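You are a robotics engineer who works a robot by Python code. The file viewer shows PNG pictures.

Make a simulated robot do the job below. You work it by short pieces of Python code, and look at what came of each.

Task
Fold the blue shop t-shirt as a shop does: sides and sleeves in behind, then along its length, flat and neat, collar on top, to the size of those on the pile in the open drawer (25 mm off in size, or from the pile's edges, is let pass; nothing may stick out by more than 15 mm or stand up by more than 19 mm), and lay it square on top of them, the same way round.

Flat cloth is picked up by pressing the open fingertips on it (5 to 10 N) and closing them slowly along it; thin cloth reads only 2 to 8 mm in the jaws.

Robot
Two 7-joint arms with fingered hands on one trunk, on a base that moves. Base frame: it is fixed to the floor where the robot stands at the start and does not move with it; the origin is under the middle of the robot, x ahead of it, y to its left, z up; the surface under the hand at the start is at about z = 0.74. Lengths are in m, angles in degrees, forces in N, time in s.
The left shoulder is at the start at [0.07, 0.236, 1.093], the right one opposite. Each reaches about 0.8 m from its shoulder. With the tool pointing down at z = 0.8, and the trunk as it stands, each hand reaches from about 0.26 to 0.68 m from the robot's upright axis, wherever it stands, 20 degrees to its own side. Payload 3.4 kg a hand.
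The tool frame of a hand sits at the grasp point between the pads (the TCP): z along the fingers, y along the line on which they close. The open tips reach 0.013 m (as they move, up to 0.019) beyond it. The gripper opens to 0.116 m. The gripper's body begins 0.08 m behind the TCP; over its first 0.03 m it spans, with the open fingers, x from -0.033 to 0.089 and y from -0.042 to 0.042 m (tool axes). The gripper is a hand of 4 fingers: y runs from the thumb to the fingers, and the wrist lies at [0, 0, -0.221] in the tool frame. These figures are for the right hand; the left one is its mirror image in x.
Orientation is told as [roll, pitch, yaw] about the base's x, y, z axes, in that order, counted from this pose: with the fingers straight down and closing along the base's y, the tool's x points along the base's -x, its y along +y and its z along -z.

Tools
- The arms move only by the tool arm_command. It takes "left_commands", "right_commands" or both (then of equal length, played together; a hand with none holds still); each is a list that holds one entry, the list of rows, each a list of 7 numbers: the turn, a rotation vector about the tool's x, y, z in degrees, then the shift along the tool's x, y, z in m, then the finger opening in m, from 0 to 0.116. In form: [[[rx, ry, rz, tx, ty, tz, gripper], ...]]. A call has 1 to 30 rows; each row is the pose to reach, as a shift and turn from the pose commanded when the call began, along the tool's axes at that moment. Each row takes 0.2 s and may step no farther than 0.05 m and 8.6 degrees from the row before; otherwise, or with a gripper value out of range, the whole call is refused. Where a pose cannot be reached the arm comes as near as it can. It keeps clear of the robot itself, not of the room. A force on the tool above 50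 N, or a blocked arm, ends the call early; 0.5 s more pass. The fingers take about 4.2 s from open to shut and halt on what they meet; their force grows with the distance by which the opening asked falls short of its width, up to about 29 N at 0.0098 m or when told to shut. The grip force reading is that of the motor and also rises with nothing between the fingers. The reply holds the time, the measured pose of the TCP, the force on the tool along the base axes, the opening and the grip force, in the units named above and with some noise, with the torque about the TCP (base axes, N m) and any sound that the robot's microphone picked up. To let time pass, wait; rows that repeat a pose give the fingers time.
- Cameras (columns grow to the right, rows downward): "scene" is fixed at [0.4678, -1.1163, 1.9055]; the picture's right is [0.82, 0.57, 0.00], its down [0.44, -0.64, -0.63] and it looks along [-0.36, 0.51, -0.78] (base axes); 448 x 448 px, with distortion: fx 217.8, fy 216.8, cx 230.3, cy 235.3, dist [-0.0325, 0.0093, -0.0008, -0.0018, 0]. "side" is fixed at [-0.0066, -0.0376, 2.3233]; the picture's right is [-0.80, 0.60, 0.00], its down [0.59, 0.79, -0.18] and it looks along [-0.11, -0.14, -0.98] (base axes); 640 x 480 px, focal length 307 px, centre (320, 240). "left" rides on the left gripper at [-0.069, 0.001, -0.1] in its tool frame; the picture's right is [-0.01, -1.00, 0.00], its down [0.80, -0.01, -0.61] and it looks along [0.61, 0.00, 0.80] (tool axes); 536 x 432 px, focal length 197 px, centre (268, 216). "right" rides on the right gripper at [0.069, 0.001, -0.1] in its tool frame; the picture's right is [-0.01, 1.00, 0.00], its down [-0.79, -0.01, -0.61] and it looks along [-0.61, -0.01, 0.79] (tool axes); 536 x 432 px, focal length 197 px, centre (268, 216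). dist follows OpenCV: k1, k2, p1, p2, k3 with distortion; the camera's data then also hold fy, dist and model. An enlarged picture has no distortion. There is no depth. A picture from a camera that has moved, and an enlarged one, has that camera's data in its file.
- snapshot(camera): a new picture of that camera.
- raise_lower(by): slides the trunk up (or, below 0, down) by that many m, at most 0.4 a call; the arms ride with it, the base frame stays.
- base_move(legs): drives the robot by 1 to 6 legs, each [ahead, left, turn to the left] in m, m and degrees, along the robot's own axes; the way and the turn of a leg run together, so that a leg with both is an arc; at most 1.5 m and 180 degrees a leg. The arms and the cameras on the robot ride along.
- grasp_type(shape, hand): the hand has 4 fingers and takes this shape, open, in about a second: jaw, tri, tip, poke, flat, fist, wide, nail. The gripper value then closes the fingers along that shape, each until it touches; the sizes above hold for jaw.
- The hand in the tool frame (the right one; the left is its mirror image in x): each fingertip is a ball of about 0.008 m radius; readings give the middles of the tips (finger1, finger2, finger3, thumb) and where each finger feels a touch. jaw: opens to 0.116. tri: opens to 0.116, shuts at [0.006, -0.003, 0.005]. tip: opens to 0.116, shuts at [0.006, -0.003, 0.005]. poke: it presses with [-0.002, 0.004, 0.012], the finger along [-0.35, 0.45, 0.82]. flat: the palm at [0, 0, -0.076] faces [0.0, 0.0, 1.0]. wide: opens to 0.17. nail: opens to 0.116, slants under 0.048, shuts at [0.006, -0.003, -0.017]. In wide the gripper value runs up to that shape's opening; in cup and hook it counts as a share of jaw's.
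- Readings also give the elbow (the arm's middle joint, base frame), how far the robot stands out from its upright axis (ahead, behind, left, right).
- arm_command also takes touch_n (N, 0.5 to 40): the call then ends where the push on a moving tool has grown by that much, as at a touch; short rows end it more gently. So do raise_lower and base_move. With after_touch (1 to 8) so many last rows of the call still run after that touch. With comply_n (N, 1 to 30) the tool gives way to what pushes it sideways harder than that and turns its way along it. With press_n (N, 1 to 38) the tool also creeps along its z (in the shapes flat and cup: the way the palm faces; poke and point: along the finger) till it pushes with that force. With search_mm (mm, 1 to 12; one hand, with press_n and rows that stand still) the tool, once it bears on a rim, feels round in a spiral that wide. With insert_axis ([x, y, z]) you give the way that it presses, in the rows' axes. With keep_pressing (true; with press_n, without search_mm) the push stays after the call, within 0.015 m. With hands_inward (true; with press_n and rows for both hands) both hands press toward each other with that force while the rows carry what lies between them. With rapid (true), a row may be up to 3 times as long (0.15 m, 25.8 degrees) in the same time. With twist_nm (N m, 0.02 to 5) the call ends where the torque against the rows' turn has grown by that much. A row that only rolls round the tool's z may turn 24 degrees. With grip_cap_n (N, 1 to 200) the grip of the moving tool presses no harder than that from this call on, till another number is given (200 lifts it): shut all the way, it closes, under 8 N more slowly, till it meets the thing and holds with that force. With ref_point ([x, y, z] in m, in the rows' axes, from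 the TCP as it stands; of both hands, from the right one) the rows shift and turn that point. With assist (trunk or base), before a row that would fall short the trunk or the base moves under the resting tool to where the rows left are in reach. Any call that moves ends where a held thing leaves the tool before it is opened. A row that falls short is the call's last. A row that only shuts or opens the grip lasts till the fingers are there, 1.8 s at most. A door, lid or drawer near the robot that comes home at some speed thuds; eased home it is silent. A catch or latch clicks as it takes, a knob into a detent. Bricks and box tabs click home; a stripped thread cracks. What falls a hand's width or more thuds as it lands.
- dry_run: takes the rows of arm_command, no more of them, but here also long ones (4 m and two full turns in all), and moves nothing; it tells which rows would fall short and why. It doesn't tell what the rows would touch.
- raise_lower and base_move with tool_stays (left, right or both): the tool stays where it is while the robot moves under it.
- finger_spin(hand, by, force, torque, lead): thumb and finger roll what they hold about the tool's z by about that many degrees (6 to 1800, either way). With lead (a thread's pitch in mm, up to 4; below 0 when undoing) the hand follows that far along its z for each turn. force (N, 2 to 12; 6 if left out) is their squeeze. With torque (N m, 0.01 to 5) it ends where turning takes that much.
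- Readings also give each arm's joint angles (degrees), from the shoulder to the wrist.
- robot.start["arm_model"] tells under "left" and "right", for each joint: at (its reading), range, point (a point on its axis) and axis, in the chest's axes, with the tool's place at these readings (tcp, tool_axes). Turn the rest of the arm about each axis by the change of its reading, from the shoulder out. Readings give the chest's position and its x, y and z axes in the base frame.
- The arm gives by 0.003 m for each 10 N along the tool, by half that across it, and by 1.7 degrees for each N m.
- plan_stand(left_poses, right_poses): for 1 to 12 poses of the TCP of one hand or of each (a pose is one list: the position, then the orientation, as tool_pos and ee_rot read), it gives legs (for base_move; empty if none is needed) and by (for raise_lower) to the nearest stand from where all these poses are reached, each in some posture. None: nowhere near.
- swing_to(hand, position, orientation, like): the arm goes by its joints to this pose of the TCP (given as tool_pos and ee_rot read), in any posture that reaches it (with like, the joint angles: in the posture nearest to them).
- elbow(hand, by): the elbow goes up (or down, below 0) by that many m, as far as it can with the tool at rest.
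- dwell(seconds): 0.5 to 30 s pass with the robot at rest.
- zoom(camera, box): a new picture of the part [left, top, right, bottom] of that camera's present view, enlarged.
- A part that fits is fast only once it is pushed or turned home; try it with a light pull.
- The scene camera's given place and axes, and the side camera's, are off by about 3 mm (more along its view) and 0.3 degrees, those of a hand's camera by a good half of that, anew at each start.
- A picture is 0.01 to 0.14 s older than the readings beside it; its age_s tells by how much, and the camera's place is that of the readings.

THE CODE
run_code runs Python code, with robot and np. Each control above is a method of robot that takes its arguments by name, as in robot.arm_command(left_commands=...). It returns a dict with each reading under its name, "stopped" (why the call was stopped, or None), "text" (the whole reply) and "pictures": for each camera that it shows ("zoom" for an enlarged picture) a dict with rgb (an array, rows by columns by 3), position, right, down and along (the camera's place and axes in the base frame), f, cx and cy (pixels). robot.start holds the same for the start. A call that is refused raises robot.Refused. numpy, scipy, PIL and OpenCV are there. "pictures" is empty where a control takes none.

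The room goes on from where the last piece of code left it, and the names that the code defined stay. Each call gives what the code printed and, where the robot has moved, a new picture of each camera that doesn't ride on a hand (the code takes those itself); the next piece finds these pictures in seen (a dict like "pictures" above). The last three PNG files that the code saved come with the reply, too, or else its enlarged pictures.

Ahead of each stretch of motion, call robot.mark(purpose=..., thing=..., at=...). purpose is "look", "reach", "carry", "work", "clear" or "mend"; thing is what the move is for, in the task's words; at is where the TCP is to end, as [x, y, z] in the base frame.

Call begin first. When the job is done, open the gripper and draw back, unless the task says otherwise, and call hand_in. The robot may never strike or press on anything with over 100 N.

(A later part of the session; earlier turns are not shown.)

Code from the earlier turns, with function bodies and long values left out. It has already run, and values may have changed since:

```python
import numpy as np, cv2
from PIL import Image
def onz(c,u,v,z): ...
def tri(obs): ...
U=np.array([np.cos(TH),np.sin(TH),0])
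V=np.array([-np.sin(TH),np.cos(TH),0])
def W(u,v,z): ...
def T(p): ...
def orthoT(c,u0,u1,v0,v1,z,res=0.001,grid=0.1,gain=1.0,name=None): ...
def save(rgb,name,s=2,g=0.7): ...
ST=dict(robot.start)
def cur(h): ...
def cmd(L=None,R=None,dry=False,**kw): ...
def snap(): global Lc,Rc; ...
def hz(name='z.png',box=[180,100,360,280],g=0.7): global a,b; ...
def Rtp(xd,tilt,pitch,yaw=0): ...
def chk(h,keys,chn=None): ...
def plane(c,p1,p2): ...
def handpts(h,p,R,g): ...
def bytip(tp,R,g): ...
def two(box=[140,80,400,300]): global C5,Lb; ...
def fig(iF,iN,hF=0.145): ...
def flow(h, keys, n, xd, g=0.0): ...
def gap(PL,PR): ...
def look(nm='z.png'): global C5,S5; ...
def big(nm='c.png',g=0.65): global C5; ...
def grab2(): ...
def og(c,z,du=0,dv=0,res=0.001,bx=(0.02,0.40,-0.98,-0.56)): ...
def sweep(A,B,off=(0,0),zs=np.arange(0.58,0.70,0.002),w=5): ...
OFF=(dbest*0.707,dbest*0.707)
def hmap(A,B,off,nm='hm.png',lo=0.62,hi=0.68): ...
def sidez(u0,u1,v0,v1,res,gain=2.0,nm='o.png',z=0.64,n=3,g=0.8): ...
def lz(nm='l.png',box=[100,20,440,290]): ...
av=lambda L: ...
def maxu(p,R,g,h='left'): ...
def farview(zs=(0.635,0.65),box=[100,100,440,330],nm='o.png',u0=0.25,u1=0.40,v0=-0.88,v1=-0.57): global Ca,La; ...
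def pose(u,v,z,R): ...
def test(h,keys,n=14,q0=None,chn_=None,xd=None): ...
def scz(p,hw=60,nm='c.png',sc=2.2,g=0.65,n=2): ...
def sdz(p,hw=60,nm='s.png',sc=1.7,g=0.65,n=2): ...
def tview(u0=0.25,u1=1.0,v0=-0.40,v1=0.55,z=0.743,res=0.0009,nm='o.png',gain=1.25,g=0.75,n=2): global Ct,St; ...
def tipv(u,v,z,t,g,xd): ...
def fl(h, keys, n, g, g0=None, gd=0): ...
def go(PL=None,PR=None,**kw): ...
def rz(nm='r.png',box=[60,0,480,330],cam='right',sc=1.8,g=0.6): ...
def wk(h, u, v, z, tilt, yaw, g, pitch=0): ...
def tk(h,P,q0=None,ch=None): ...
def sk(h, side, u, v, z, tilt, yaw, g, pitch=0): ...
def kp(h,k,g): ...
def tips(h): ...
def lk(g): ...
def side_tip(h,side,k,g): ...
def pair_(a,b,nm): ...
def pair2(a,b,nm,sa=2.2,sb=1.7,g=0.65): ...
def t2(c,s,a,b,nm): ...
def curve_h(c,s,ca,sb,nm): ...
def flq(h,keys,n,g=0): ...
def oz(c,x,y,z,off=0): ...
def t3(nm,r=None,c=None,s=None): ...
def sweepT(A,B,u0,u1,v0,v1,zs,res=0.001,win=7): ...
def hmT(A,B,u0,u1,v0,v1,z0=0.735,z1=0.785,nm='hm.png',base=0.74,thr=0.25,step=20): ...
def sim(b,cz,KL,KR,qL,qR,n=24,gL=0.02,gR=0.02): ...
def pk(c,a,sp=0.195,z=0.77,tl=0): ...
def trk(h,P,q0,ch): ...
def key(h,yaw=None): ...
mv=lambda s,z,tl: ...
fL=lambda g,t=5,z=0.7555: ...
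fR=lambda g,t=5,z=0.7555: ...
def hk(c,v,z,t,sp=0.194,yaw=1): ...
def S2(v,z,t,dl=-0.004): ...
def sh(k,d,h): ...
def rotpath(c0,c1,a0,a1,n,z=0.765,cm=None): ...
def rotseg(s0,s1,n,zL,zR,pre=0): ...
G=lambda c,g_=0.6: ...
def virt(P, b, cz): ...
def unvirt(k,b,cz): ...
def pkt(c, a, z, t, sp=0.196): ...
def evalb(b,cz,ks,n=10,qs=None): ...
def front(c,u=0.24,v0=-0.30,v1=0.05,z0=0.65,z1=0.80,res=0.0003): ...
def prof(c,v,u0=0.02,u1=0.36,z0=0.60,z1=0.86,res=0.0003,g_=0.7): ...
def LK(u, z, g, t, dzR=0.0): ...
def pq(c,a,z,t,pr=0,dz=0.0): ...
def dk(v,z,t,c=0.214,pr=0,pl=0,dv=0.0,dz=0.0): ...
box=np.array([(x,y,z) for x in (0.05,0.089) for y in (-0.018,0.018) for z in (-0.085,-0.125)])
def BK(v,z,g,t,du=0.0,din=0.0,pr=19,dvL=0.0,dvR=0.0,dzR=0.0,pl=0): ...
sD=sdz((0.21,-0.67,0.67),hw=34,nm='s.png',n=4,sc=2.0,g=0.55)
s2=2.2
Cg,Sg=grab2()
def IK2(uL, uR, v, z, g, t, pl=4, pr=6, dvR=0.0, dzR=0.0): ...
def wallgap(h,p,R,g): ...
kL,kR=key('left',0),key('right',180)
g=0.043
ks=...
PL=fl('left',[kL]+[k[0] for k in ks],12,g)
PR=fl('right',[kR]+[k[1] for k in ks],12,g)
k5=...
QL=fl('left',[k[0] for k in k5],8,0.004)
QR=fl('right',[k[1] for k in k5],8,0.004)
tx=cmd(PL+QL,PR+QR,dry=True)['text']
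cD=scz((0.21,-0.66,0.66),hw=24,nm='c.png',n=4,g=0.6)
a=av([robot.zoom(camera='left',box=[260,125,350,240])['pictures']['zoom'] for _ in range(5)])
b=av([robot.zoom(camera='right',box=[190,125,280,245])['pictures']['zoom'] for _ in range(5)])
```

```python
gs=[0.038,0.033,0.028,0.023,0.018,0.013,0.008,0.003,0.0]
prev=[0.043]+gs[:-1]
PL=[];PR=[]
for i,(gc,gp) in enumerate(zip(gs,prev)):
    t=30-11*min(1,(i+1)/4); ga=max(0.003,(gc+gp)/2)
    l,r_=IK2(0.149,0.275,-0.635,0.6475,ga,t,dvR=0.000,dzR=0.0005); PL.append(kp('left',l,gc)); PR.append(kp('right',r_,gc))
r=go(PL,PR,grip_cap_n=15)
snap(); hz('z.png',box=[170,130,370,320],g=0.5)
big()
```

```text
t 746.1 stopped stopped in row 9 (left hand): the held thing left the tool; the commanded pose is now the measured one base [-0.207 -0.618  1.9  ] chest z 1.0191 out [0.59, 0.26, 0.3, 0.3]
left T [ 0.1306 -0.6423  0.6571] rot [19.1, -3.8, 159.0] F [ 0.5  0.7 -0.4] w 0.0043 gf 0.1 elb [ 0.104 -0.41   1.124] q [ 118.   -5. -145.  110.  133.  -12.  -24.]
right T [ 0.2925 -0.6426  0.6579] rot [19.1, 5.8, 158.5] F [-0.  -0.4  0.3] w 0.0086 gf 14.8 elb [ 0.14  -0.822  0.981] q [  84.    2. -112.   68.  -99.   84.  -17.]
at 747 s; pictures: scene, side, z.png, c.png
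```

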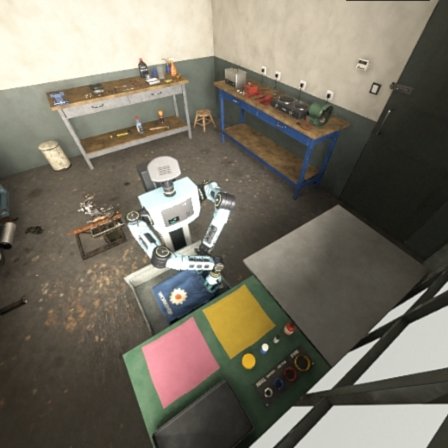

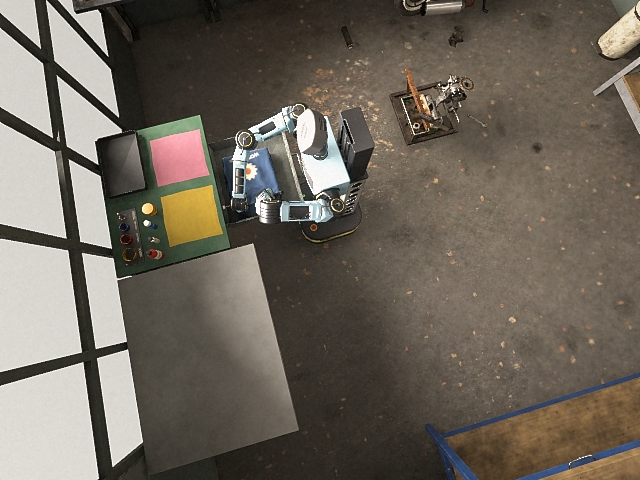

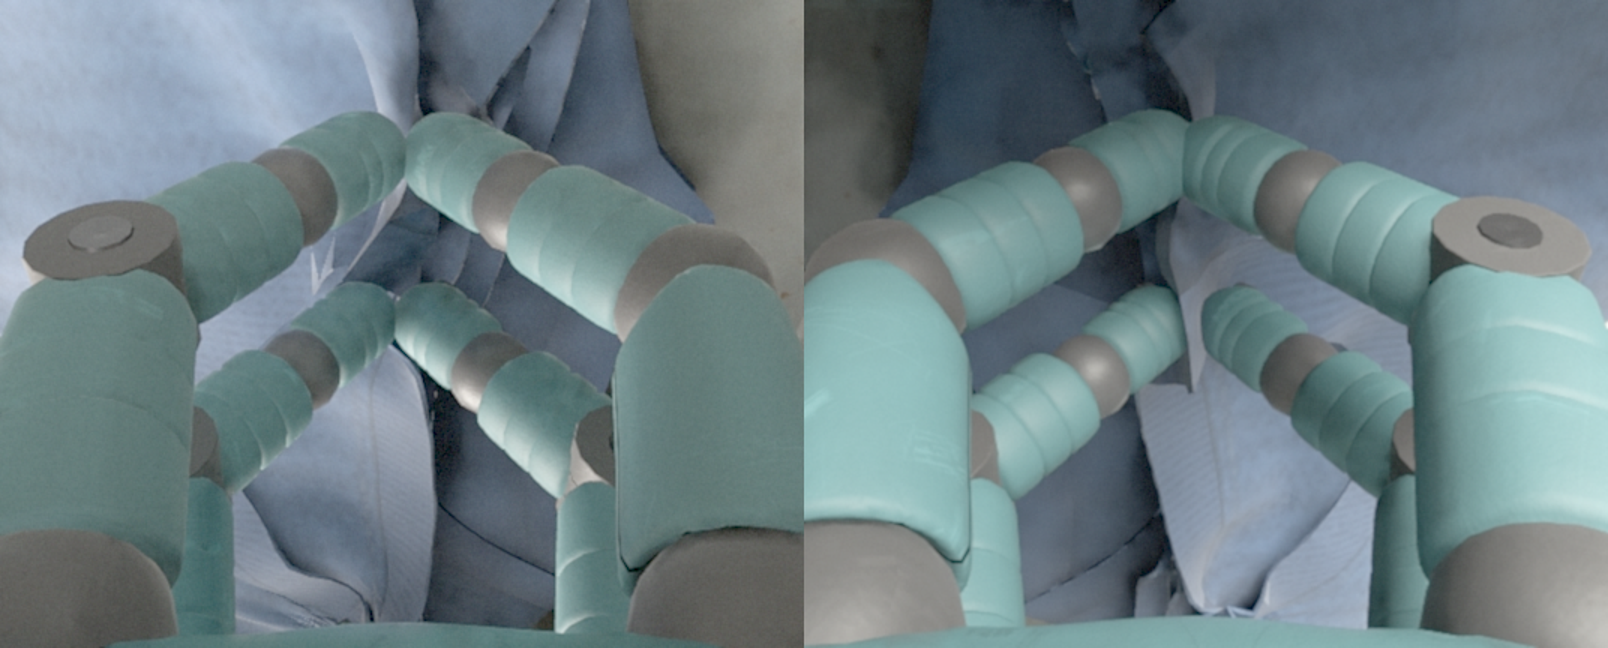

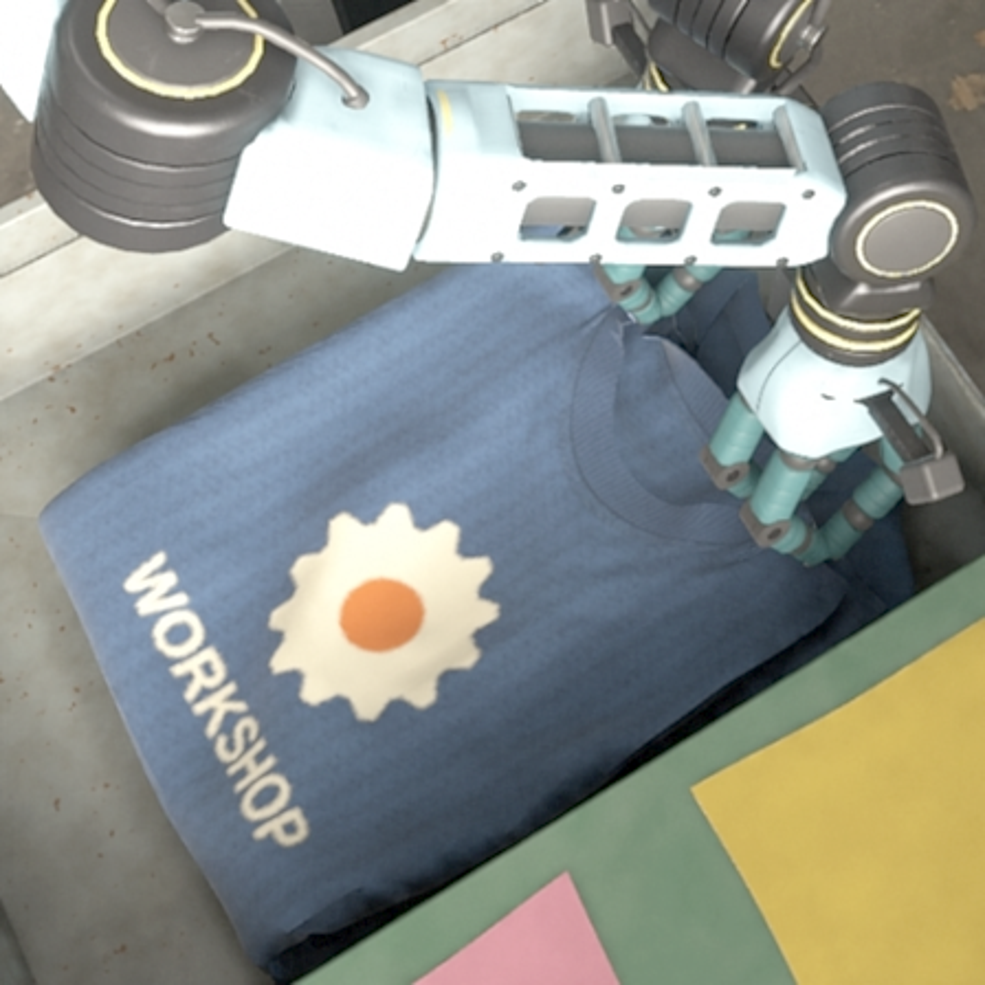

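```python
a=av([robot.zoom(camera='left',box=[215,140,315,275])['pictures']['zoom'] for _ in range(5)]); save(a['rgb'].astype(np.uint8),'a.png',2.0,0.45)
cD=scz((0.16,-0.655,0.65),hw=13,nm='c.png',n=8,g=0.6)
print(np.round([T(cur('left')[0]+cur('left')[1]@np.array(q)) for q in ST['left_fingertips']],4).tolist())
```

```text
[[0.1111, -0.6477, 0.6577], [0.1497, -0.6495, 0.6551], [0.149, -0.6363, 0.6499], [0.1123, -0.6352, 0.6509]]
at 747 s; pictures: a.png, c.png
```

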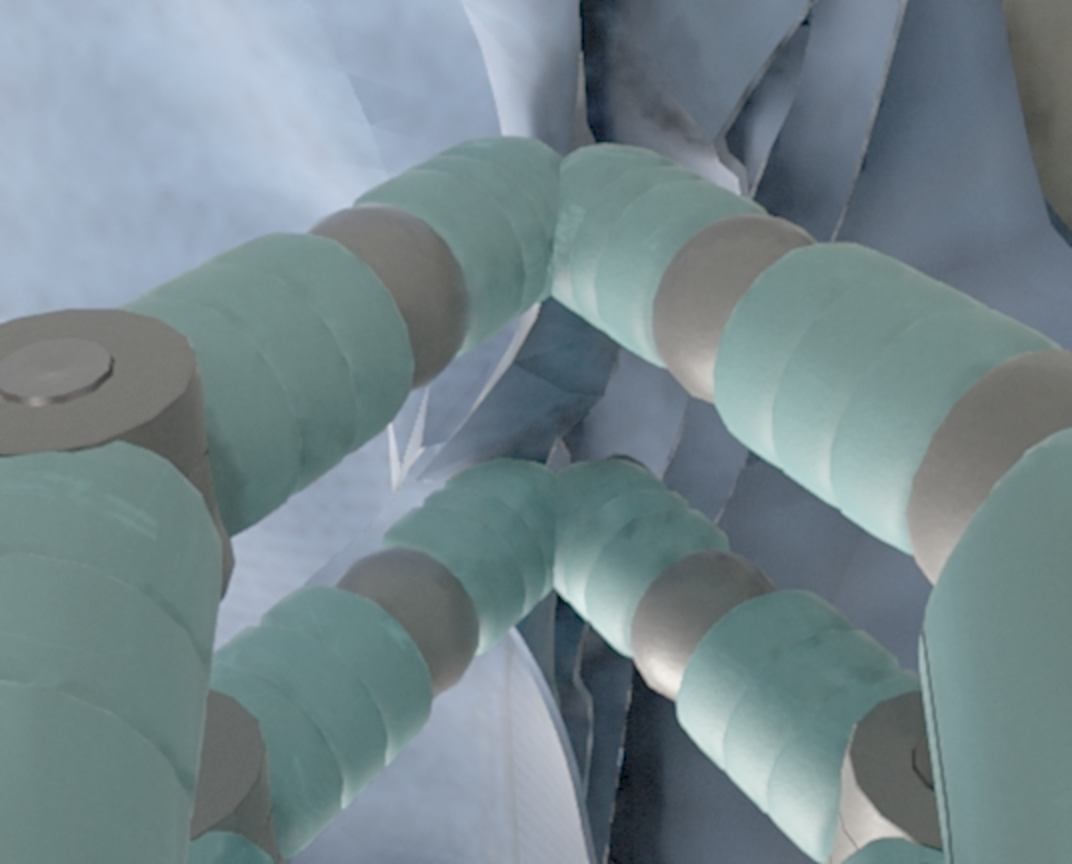

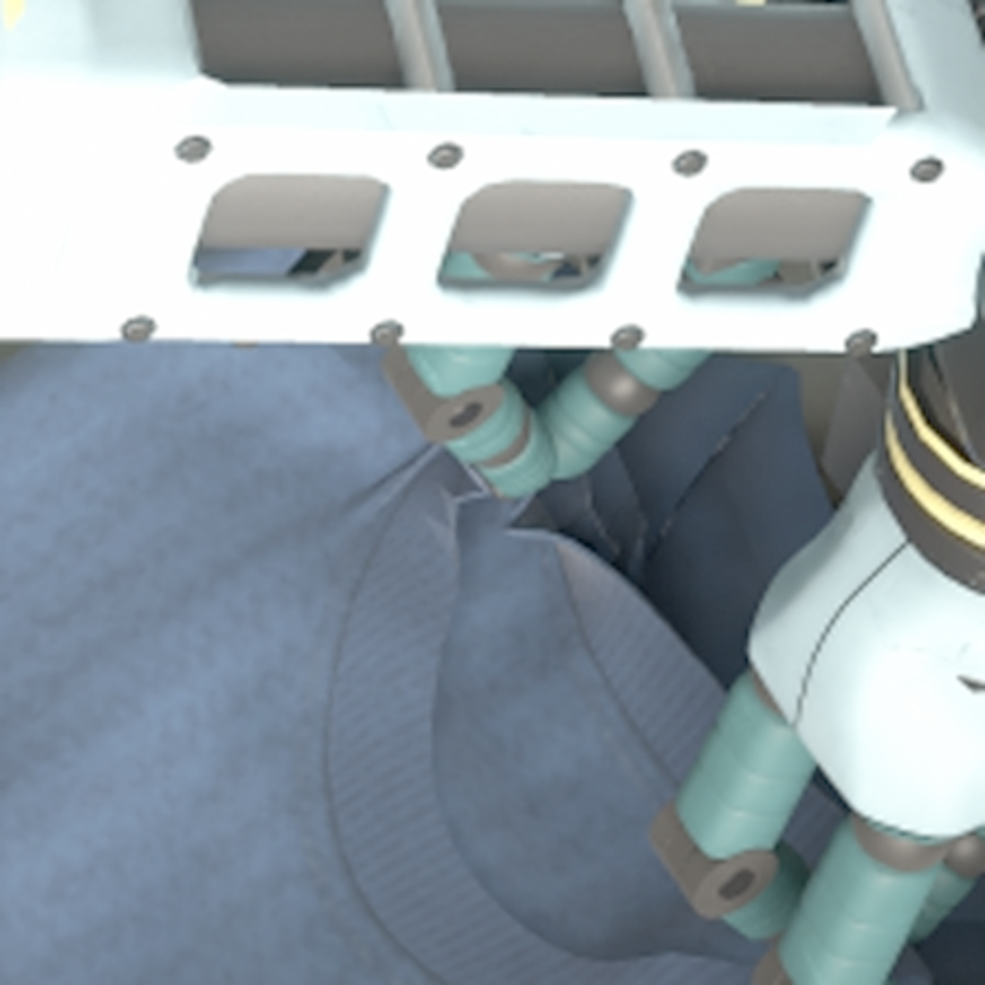

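```python
kL=key('left',0)
seq=[(-0.633,0.655,0.004,0.004),(-0.629,0.663,0.004,0.004),(-0.625,0.668,0.007,0.012),(-0.621,0.669,0.013,0.0175),(-0.618,0.668,0.019,0.023),(-0.616,0.666,0.025,0.0285),(-0.614,0.664,0.031,0.034),(-0.613,0.662,0.036,0.039),(-0.613,0.661,0.039,0.039)]
PL=[kp('left',IK2(0.149,0.275,v,z,ga,19)[0],gc) for v,z,ga,gc in seq]
robot.mark(purpose='mend',thing='blue shop t-shirt',at=[float(x) for x in PL[-1][0]])
r=go(PL,None)
a=av([robot.zoom(camera='left',box=[215,120,345,280])['pictures']['zoom'] for _ in range(5)]); save(a['rgb'].astype(np.uint8),'a.png',2.0,0.45)
cD=scz((0.16,-0.65,0.65),hw=13,nm='c.png',n=8,g=0.6)
```

```text
t 750.0 stopped None base [-0.207 -0.618  1.9  ] chest z 1.0191 out [0.59, 0.26, 0.3, 0.3]
left T [ 0.1309 -0.6372  0.6765] rot [19.0, -3.9, 158.5] F [ 0.5  0.8 -0.6] w 0.0376 gf 0.1 elb [ 0.1   -0.395  1.136] q [ 120.   -2. -143.  112.  132.  -15.  -24.]
right T [ 0.2926 -0.6425  0.6578] rot [19.1, 5.8, 158.5] F [ 0.4 -0.7  0.3] w 0.0086 gf 14.7 elb [ 0.14  -0.822  0.981] q [  84.    2. -112.   68.  -99.   84.  -17.]
at 750 s; pictures: scene, side, a.png, c.png
```

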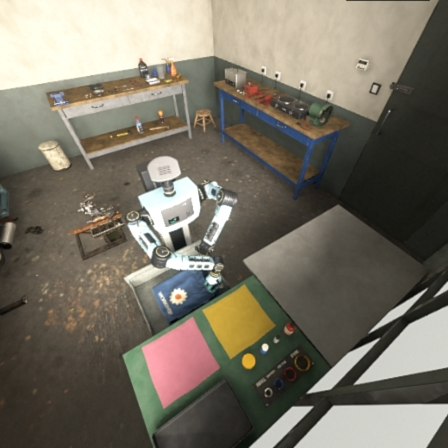

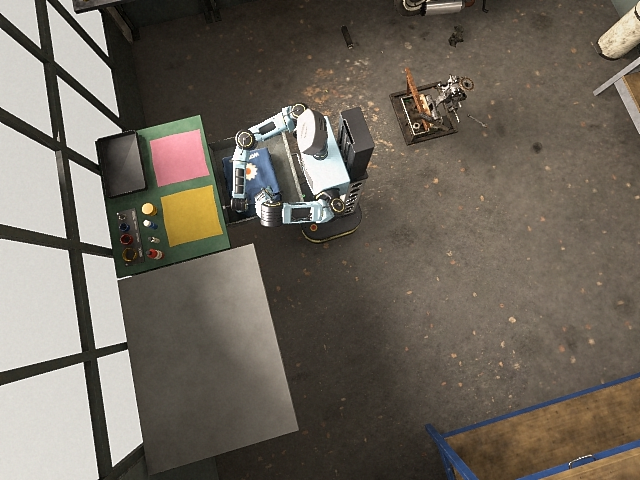

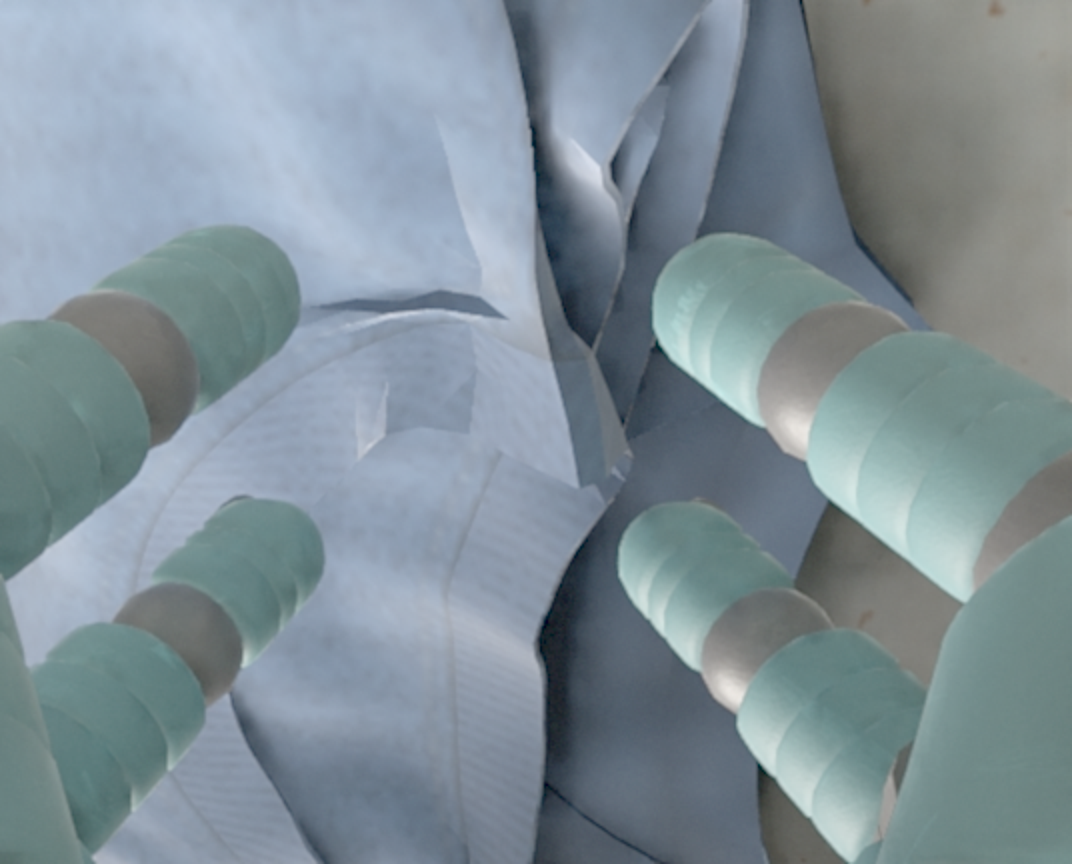

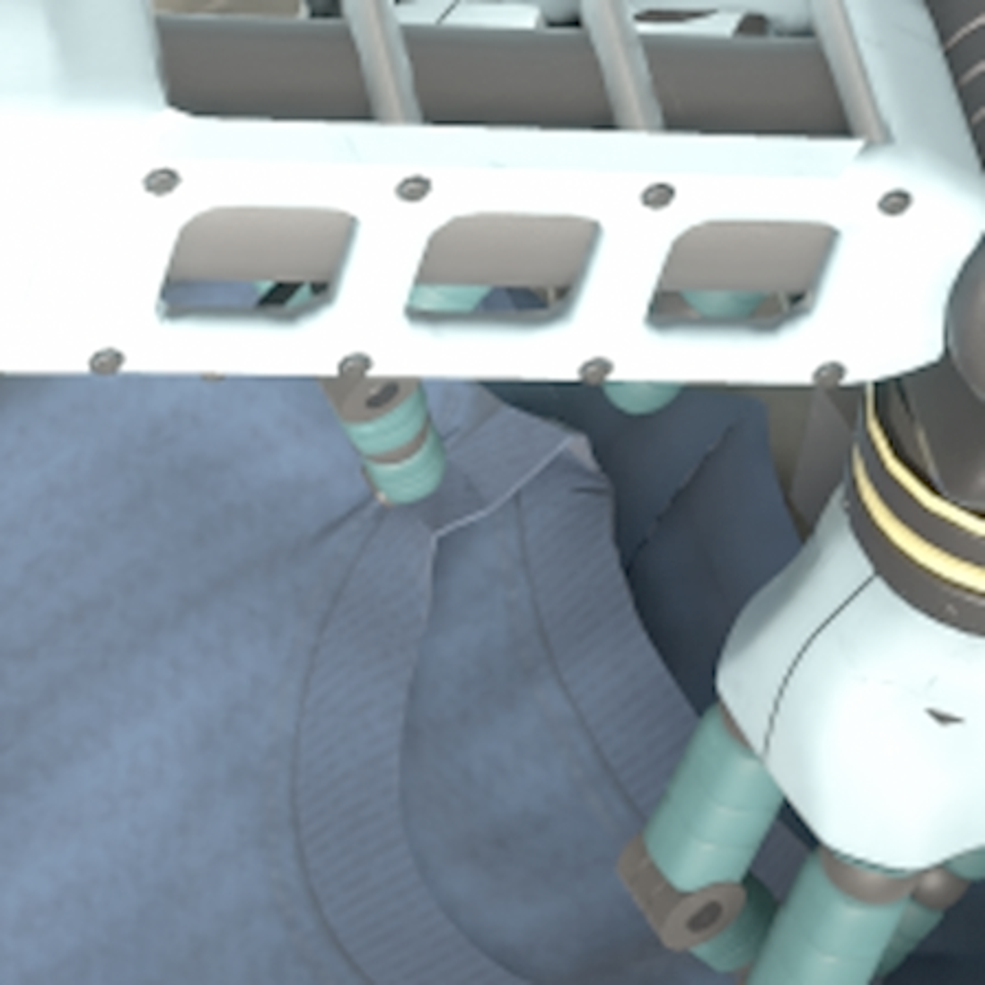

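```python
for nm,o in (('apex',[(a,580/2,487/2),(cD,568/2.2,442/2.2)]),('back corner',[(a,632/2,455/2),(cD,600/2.2,472/2.2)]),('neck',[(a,550/2,358/2),(cD,505/2.2,402/2.2)]),('kink',[(a,360/2,458/2),(cD,435/2.2,537/2.2)]),('band root',[(a,500/2,455/2),(cD,517/2.2,492/2.2)])):
    p,e=tri(o); print(nm,np.round(T(p),4),np.round(e,4))
print(np.round([T(cur('left')[0]+cur('left')[1]@np.array(q)) for q in ST['left_fingertips']],4).tolist())
```

```text
apex [ 0.1505 -0.6313  0.6463] [0.0011 0.0011]
back corner [ 0.152  -0.6266  0.6316] [0.001 0.001]
neck [ 0.133  -0.6375  0.6426] [0.0003 0.0003]
kink [ 0.1538 -0.6651  0.6461] [0.0003 0.0003]
band root [ 0.1514 -0.6449  0.6405] [0.0005 0.0005]
[[0.1122, -0.6641, 0.6818], [0.1498, -0.6647, 0.6786], [0.1493, -0.6133, 0.662], [0.1118, -0.6127, 0.6639]]
at 750 s; pictures: none, as the robot has not moved
```

```python
kL,kR=key('left',0),key('right',180)
t=16; c_,s_=np.cos(np.radians(t)),np.sin(np.radians(t)); Ub=np.array([-0.655,0.6435])
def UK(g,Ub=Ub): B=Ub+(g+0.016)*np.array([c_,-s_]); return IK2(0.149,0.275,B[0],B[1],g,t,pl=10)[0]
g=0.032
PL=fl('left',[kL,UK(g,Ub+[-0.003,0.014]),UK(g)],7,g,0.0376)
gs=[0.027,0.022,0.017,0.012,0.007,0.002,0.0,0.0]; prev=[g]+gs[:-1]
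PL+=[kp('left',UK(max(0.005,(gc+gp)/2)),gc) for gc,gp in zip(gs,prev)]
# right hand only straightens a little about its pinch
pR,RR=cur('right'); xin=RR[:,0]*np.sign(RR[:,0]@U)*-1; pinR=T(pR+0.019*xin)
def RK(P,t,pr):
    R=Rtp(-1,-t,pr,180); x=R[:,0]*np.sign(R[:,0]@U)*-1; return (*T(W(*P)-0.019*x),-t,pr,180)
PR=fl('right',[kR,RK(pinR,19,3)],7,0.0); PR+=[PR[-1]]*len(gs)
print(np.round(pinR,4),min(gap(PL,PR)),min(wallgap('left',*p) for p in PL))
robot.mark(purpose='reach',thing='blue shop t-shirt',at=[float(x) for x in PL[-1][0]])
r=go(PL,PR)
snap(); hz('z.png',box=[170,130,370,320],g=0.5)
cD=scz((0.16,-0.65,0.65),hw=13,nm='c.png',n=6,g=0.6)
```

```text
[ 0.2737 -0.6424  0.6559] 0.02 0.0136
t 753.4 stopped None base [-0.207 -0.618  1.9  ] chest z 1.0195 out [0.59, 0.26, 0.31, 0.3]
left T [ 0.1314 -0.644   0.6478] rot [16.0, -10.0, 158.9] F [ 0.1  1.2 -0.4] w 0.0099 gf 15.3 elb [ 0.123 -0.356  1.057] q [ 102.    7. -132.  102.  114.  -34.  -16.]
right T [ 0.2924 -0.6423  0.6568] rot [18.8, 3.0, 158.5] F [-0.2 -0.9  0.3] w 0.0086 gf 15.3 elb [ 0.14  -0.818  0.978] q [  84.    1. -111.   65.  -97.   85.  -20.]
at 753 s; pictures: scene, side, z.png, c.png
```

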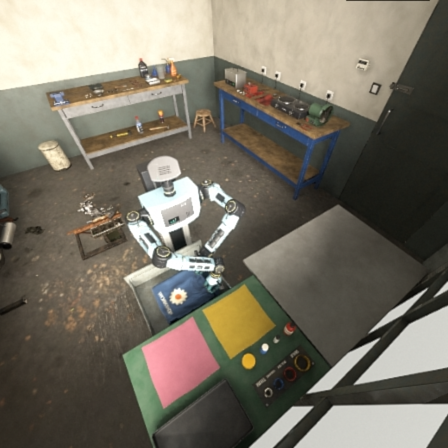

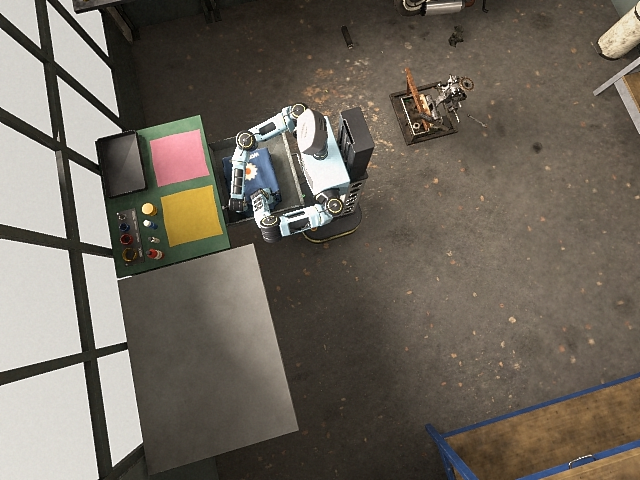

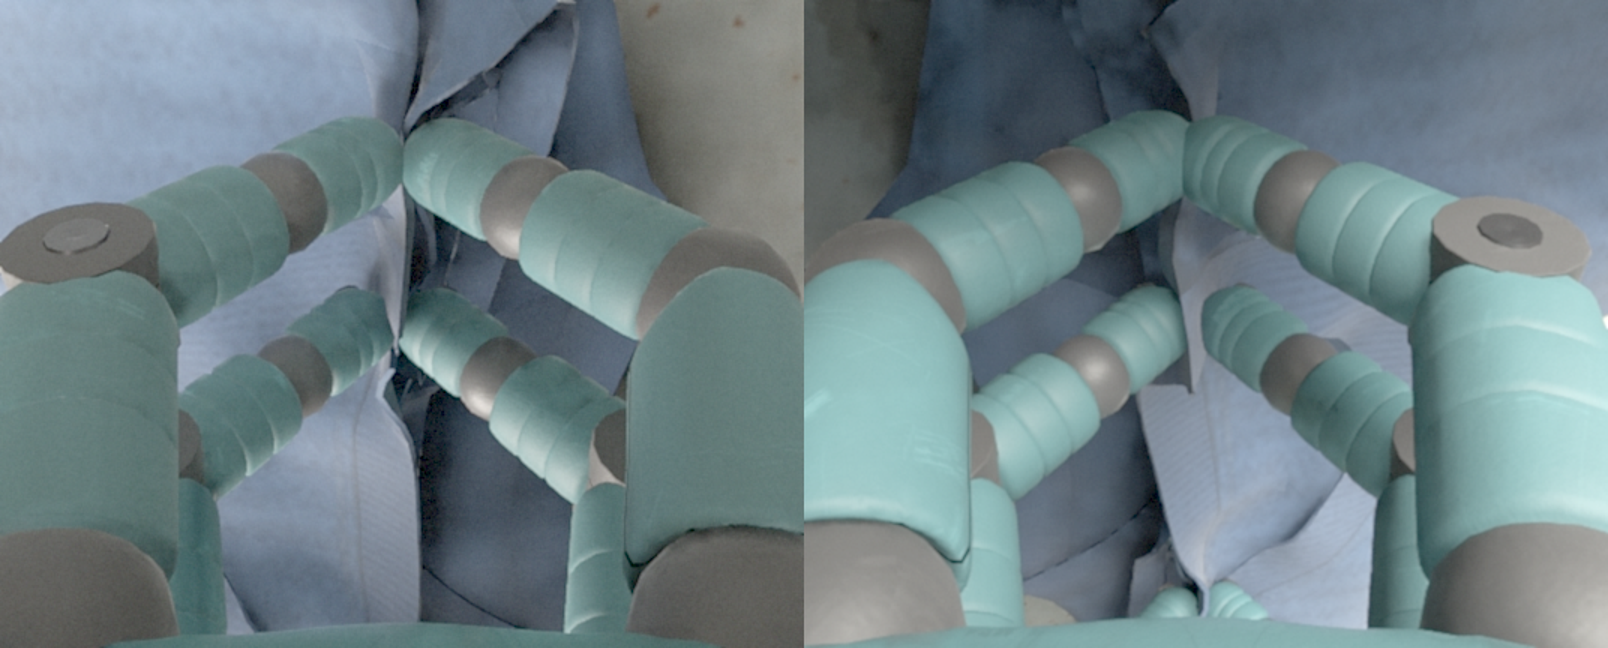

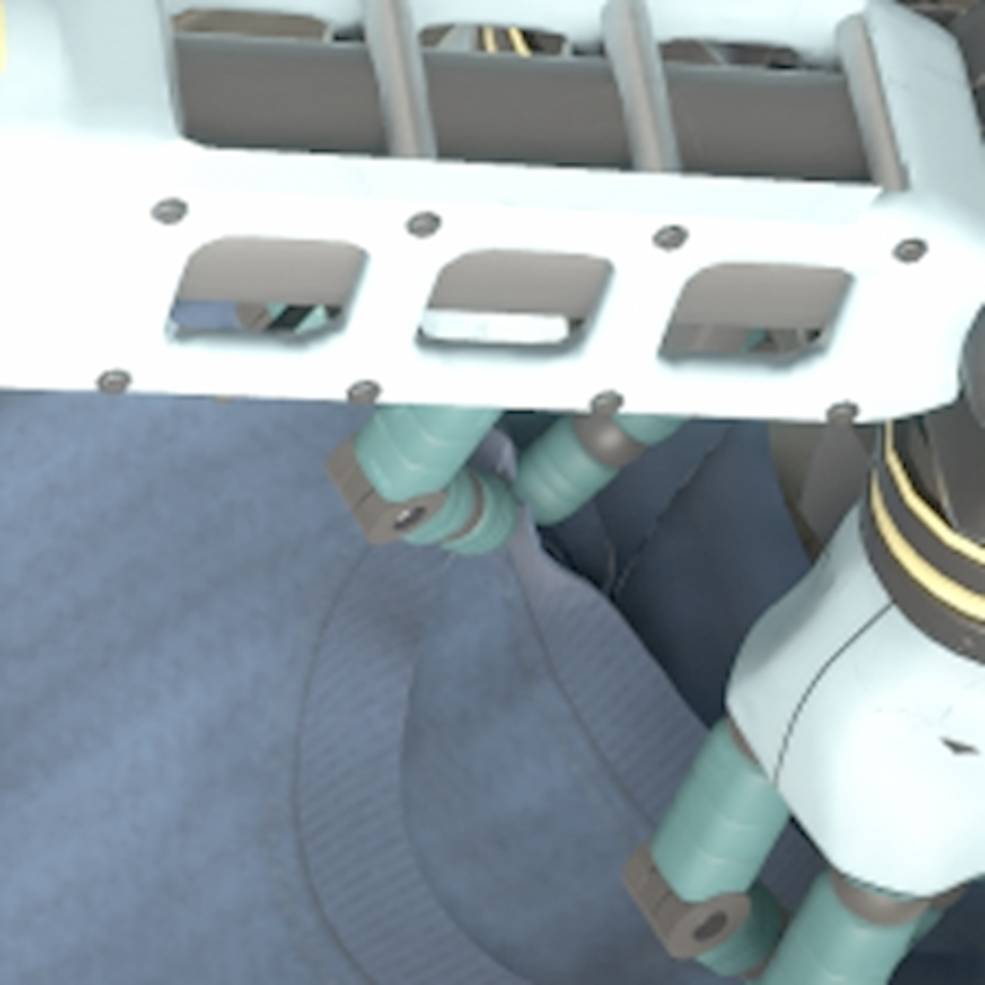

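```python
kL,kR=key('left',0),key('right',180)
pL_,RL=cur('left'); pinL=T(pL_+0.019*RL[:,0]*np.sign(RL[:,0]@U)); print(np.round(pinL,4),np.round(pinR,4))
def LKp(P,t,pl):
    R=Rtp(1,t,pl,0); x=R[:,0]*np.sign(R[:,0]@U); return (*T(W(*P)-0.019*x),t,pl,0)
PL=fl('left',[kL,LKp((0.149,-0.633,0.659),17,7)],6,0.0); PR=fl('right',[kR,RK((0.276,-0.631,0.663),19,3)],6,0.0)
robot.mark(purpose='work',thing='blue shop t-shirt',at=[float(x) for x in PL[-1][0]])
r=go(PL,PR)
snap(); hz('z.png',box=[150,100,390,320],g=0.5)
Cg,Sg=grab2(); Image.fromarray(np.hstack([orthoT(G(c,0.7),0.02,0.40,-0.99,-0.55,0.64,res=0.00055,grid=0.05,gain=1.1) for c in (Cg,Sg)])).save('o.png')
```

```text
[ 0.1501 -0.6439  0.6445] [ 0.2737 -0.6424  0.6559]
t 755.1 stopped None base [-0.207 -0.618  1.9  ] chest z 1.0194 out [0.6, 0.26, 0.33, 0.3]
left T [ 0.1303 -0.6325  0.6612] rot [17.0, -7.1, 158.8] F [ 0.5  0.4 -1. ] w 0.0099 gf 14.6 elb [ 0.119 -0.337  1.068] q [ 104.   11. -131.  108.  106.  -33.  -10.]
right T [ 0.2952 -0.6311  0.6639] rot [18.9, 2.9, 158.9] F [-0.2 -1.7  0. ] w 0.0086 gf 15.4 elb [ 0.138 -0.807  0.98 ] q [  84.   -1. -110.   62.  -97.   86.  -22.]
at 756 s; pictures: scene, side, z.png, o.png
```

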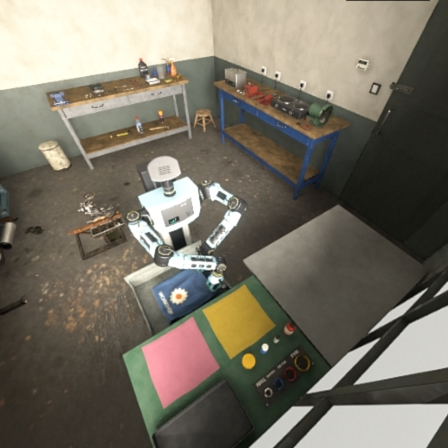

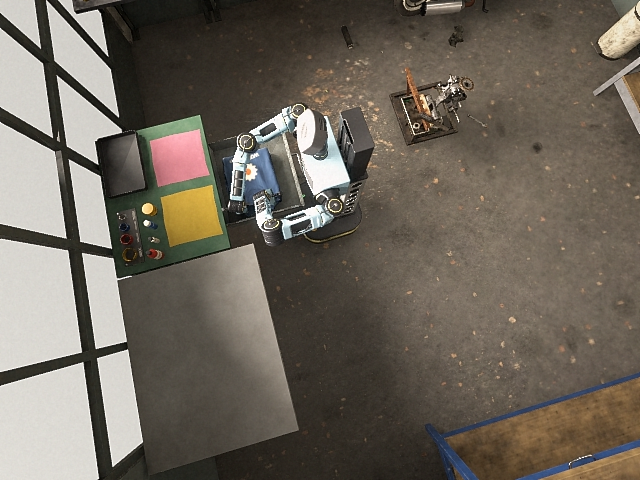

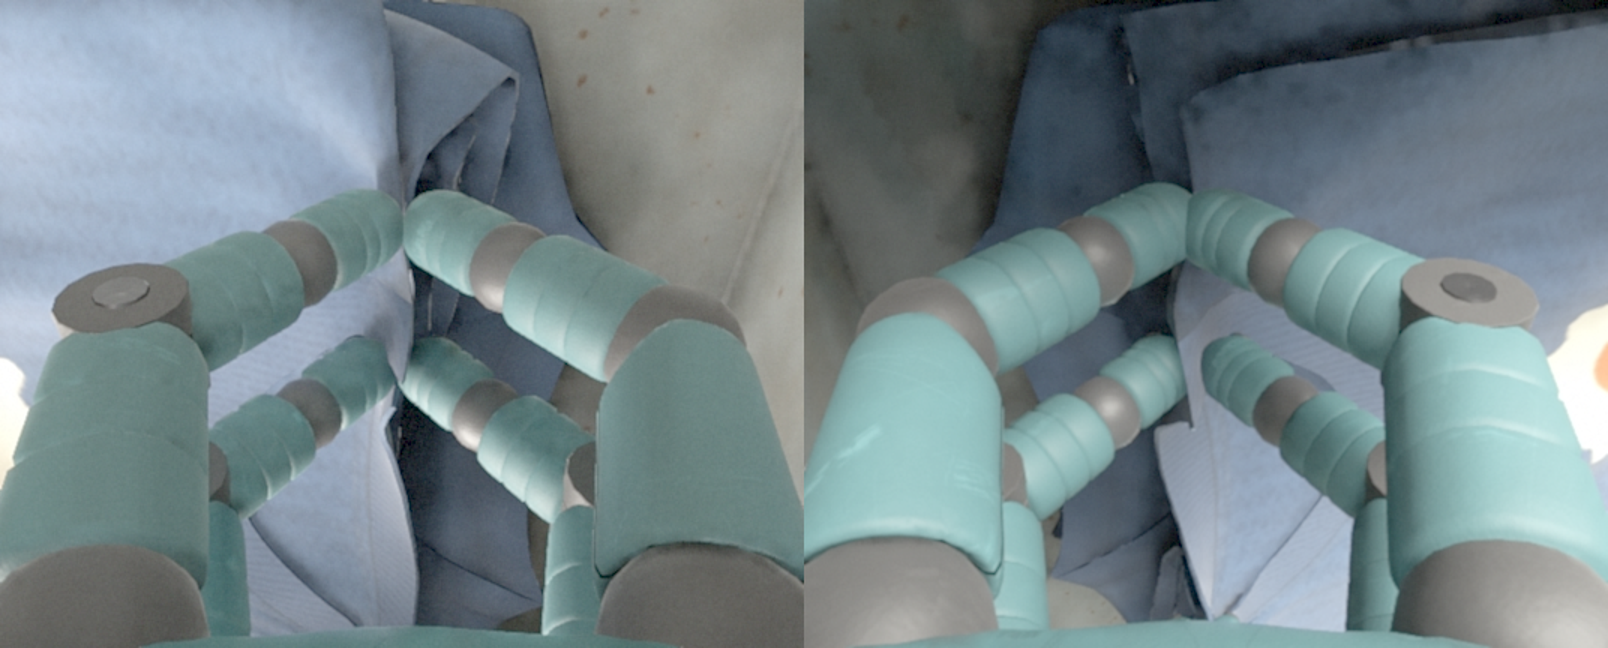

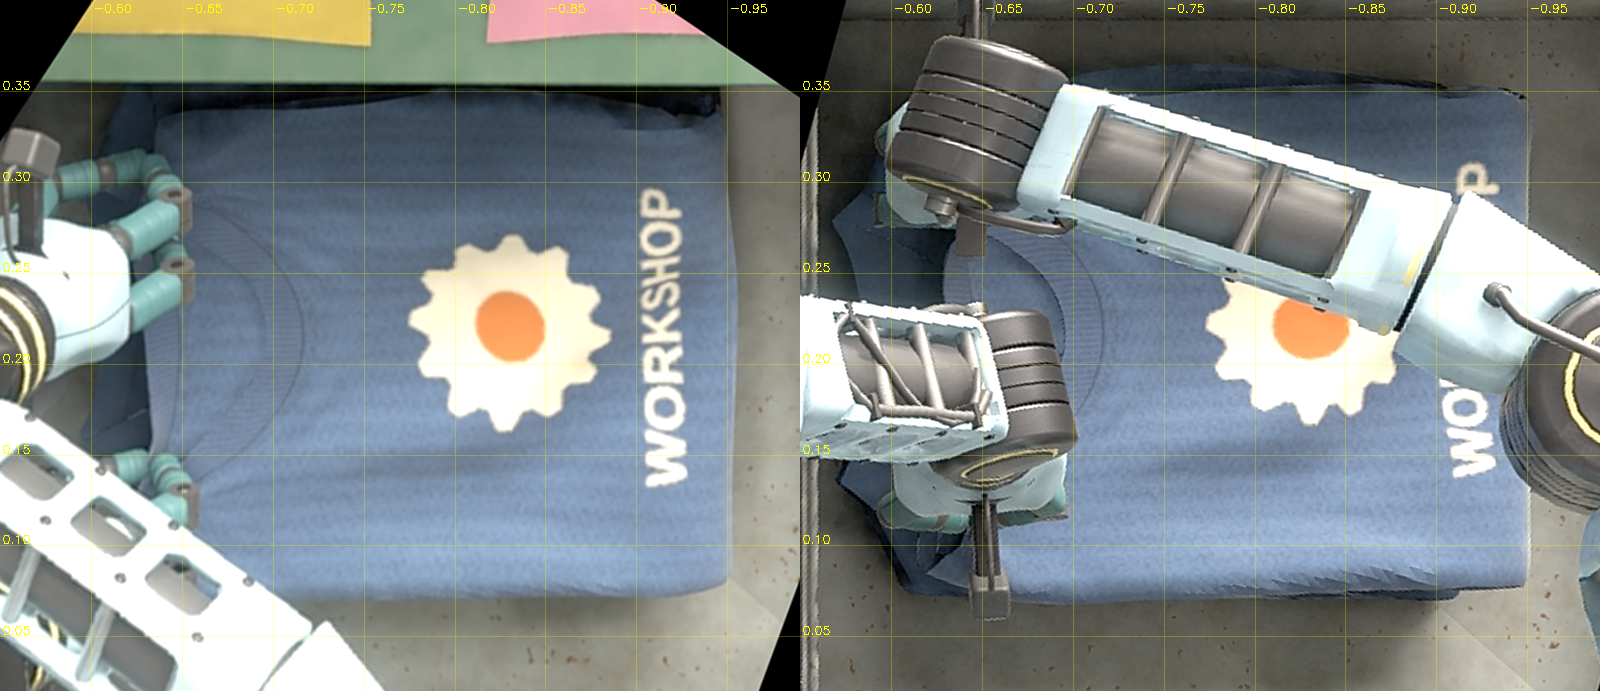

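```python
print('hem corner',np.round(T(onz(a,515/1.5,75/1.5,0.635)),4),'far',np.round(T(onz(b,(1125-804)/1.5,15/1.5,0.63)),4))
kL,kR=key('left',0),key('right',180)
PL=fl('left',[kL,LKp((0.151,-0.616,0.668),14,4)],8,0.0); PR=fl('right',[kR,RK((0.285,-0.615,0.671),15,9)],8,0.0)
print(min(wallgap('left',*p) for p in PL),min(wallgap('right',*p) for p in PR),[np.round(max((T(p+R@q) for q in box),key=lambda x:x[0]),3).tolist() for p,R,_ in PR[::7]])
r=go(PL,PR)
snap(); hz('z.png',box=[150,100,390,320],g=0.5)
Cg,Sg=grab2(); Image.fromarray(np.hstack([orthoT(G(c,0.7),0.02,0.40,-0.99,-0.55,0.64,res=0.00055,grid=0.05,gain=1.1) for c in (Cg,Sg)])).save('o.png')
```

```text
hem corner [ 0.0866 -0.6175  0.635 ] far [ 0.3475 -0.6282  0.63  ]
0.009 0.0088 [[0.38, -0.585, 0.745], [0.38, -0.576, 0.764]]
t 758.2 stopped stopped in row 8 (right hand): the held thing left the tool; the commanded pose is now the measured one base [-0.207 -0.618  1.9  ] chest z 1.0183 out [0.59, 0.26, 0.34, 0.3]
left T [ 0.1325 -0.6173  0.6691] rot [14.1, -4.2, 158.8] F [ 0.1  0.3 -0.6] w 0.0099 gf 15.2 elb [ 0.116 -0.33   1.078] q [ 107.   13. -131.  112.  100.  -36.   -5.]
right T [ 0.3032 -0.616   0.6735] rot [15.6, 8.6, 158.5] F [-0.2 -0.2  0.2] w 0.004 gf 0.0 elb [ 0.14  -0.814  0.988] q [  86.    0. -110.   67. -100.   82.  -16.]
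at 760 s; pictures: scene, side, z.png, o.png
```

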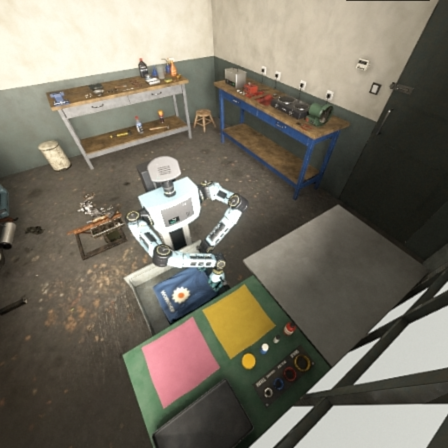

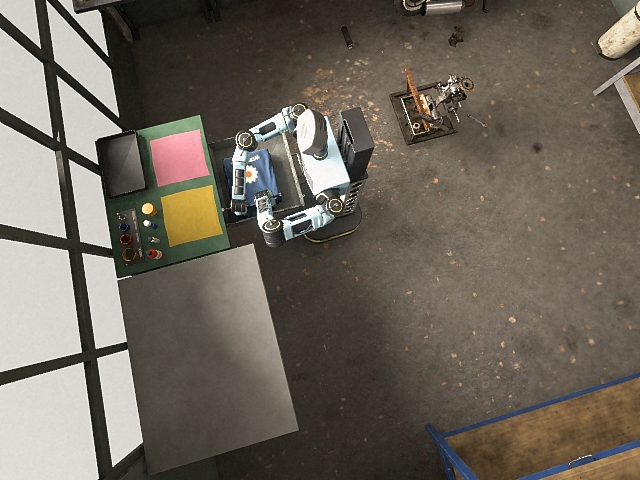

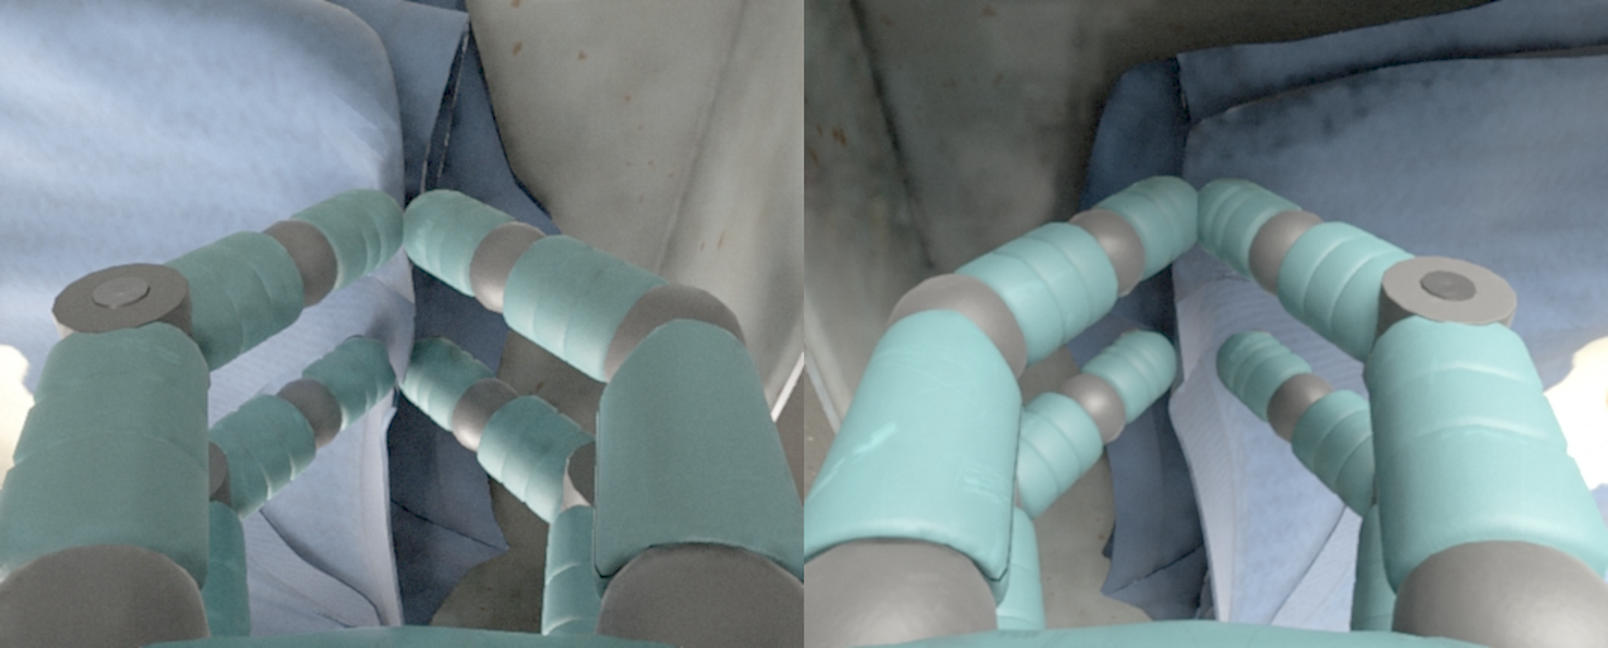

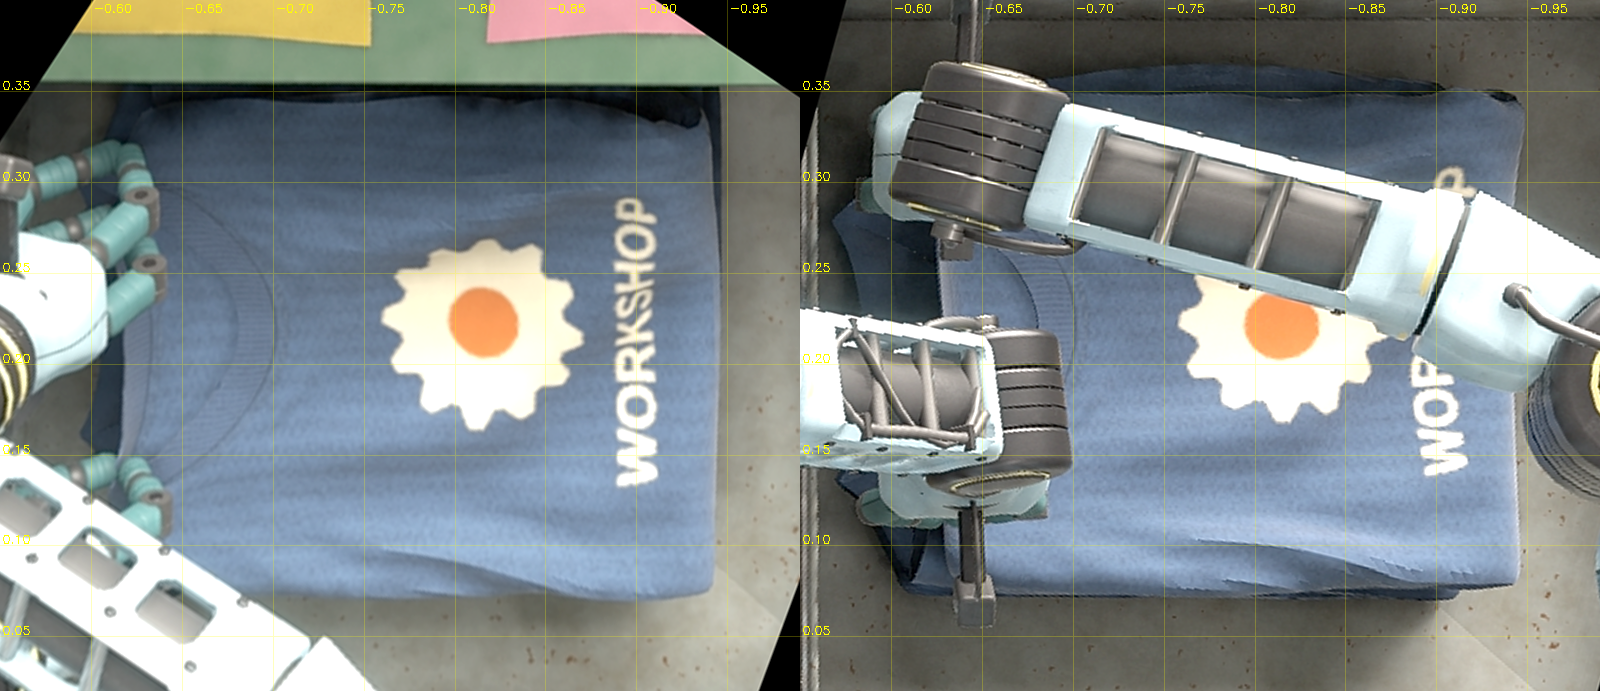

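```python
print('hem corner',np.round(T(onz(a,468/1.5,12/1.5,0.628)),4),'far',np.round(T(onz(b,(1177-804)/1.5,55/1.5,0.628)),4),'far shoulder',np.round(T(onz(b,(1190-804)/1.5,125/1.5,0.64)),4))
b=av([robot.zoom(camera='right',box=[215,120,345,290])['pictures']['zoom'] for _ in range(5)]); save(b['rgb'].astype(np.uint8),'b.png',2.0,0.45)
cD=scz((0.26,-0.63,0.655),hw=15,nm='c.png',n=8,g=0.55)
H,q=hmap(Cg,Sg,OFF)
print(np.round([T(cur('right')[0]+cur('right')[1]@np.array(q)) for q in ST['right_fingertips']],4).tolist())
```

```text
hem corner [ 0.0804 -0.6129  0.628 ] far [ 0.3498 -0.6254  0.628 ] far shoulder [ 0.3354 -0.6247  0.64  ]
[[0.3217, -0.6226, 0.6741], [0.2847, -0.6267, 0.6688], [0.2859, -0.6045, 0.6635], [0.3229, -0.6094, 0.6702]]
at 764 s; pictures: b.png, c.png, hm.png
```

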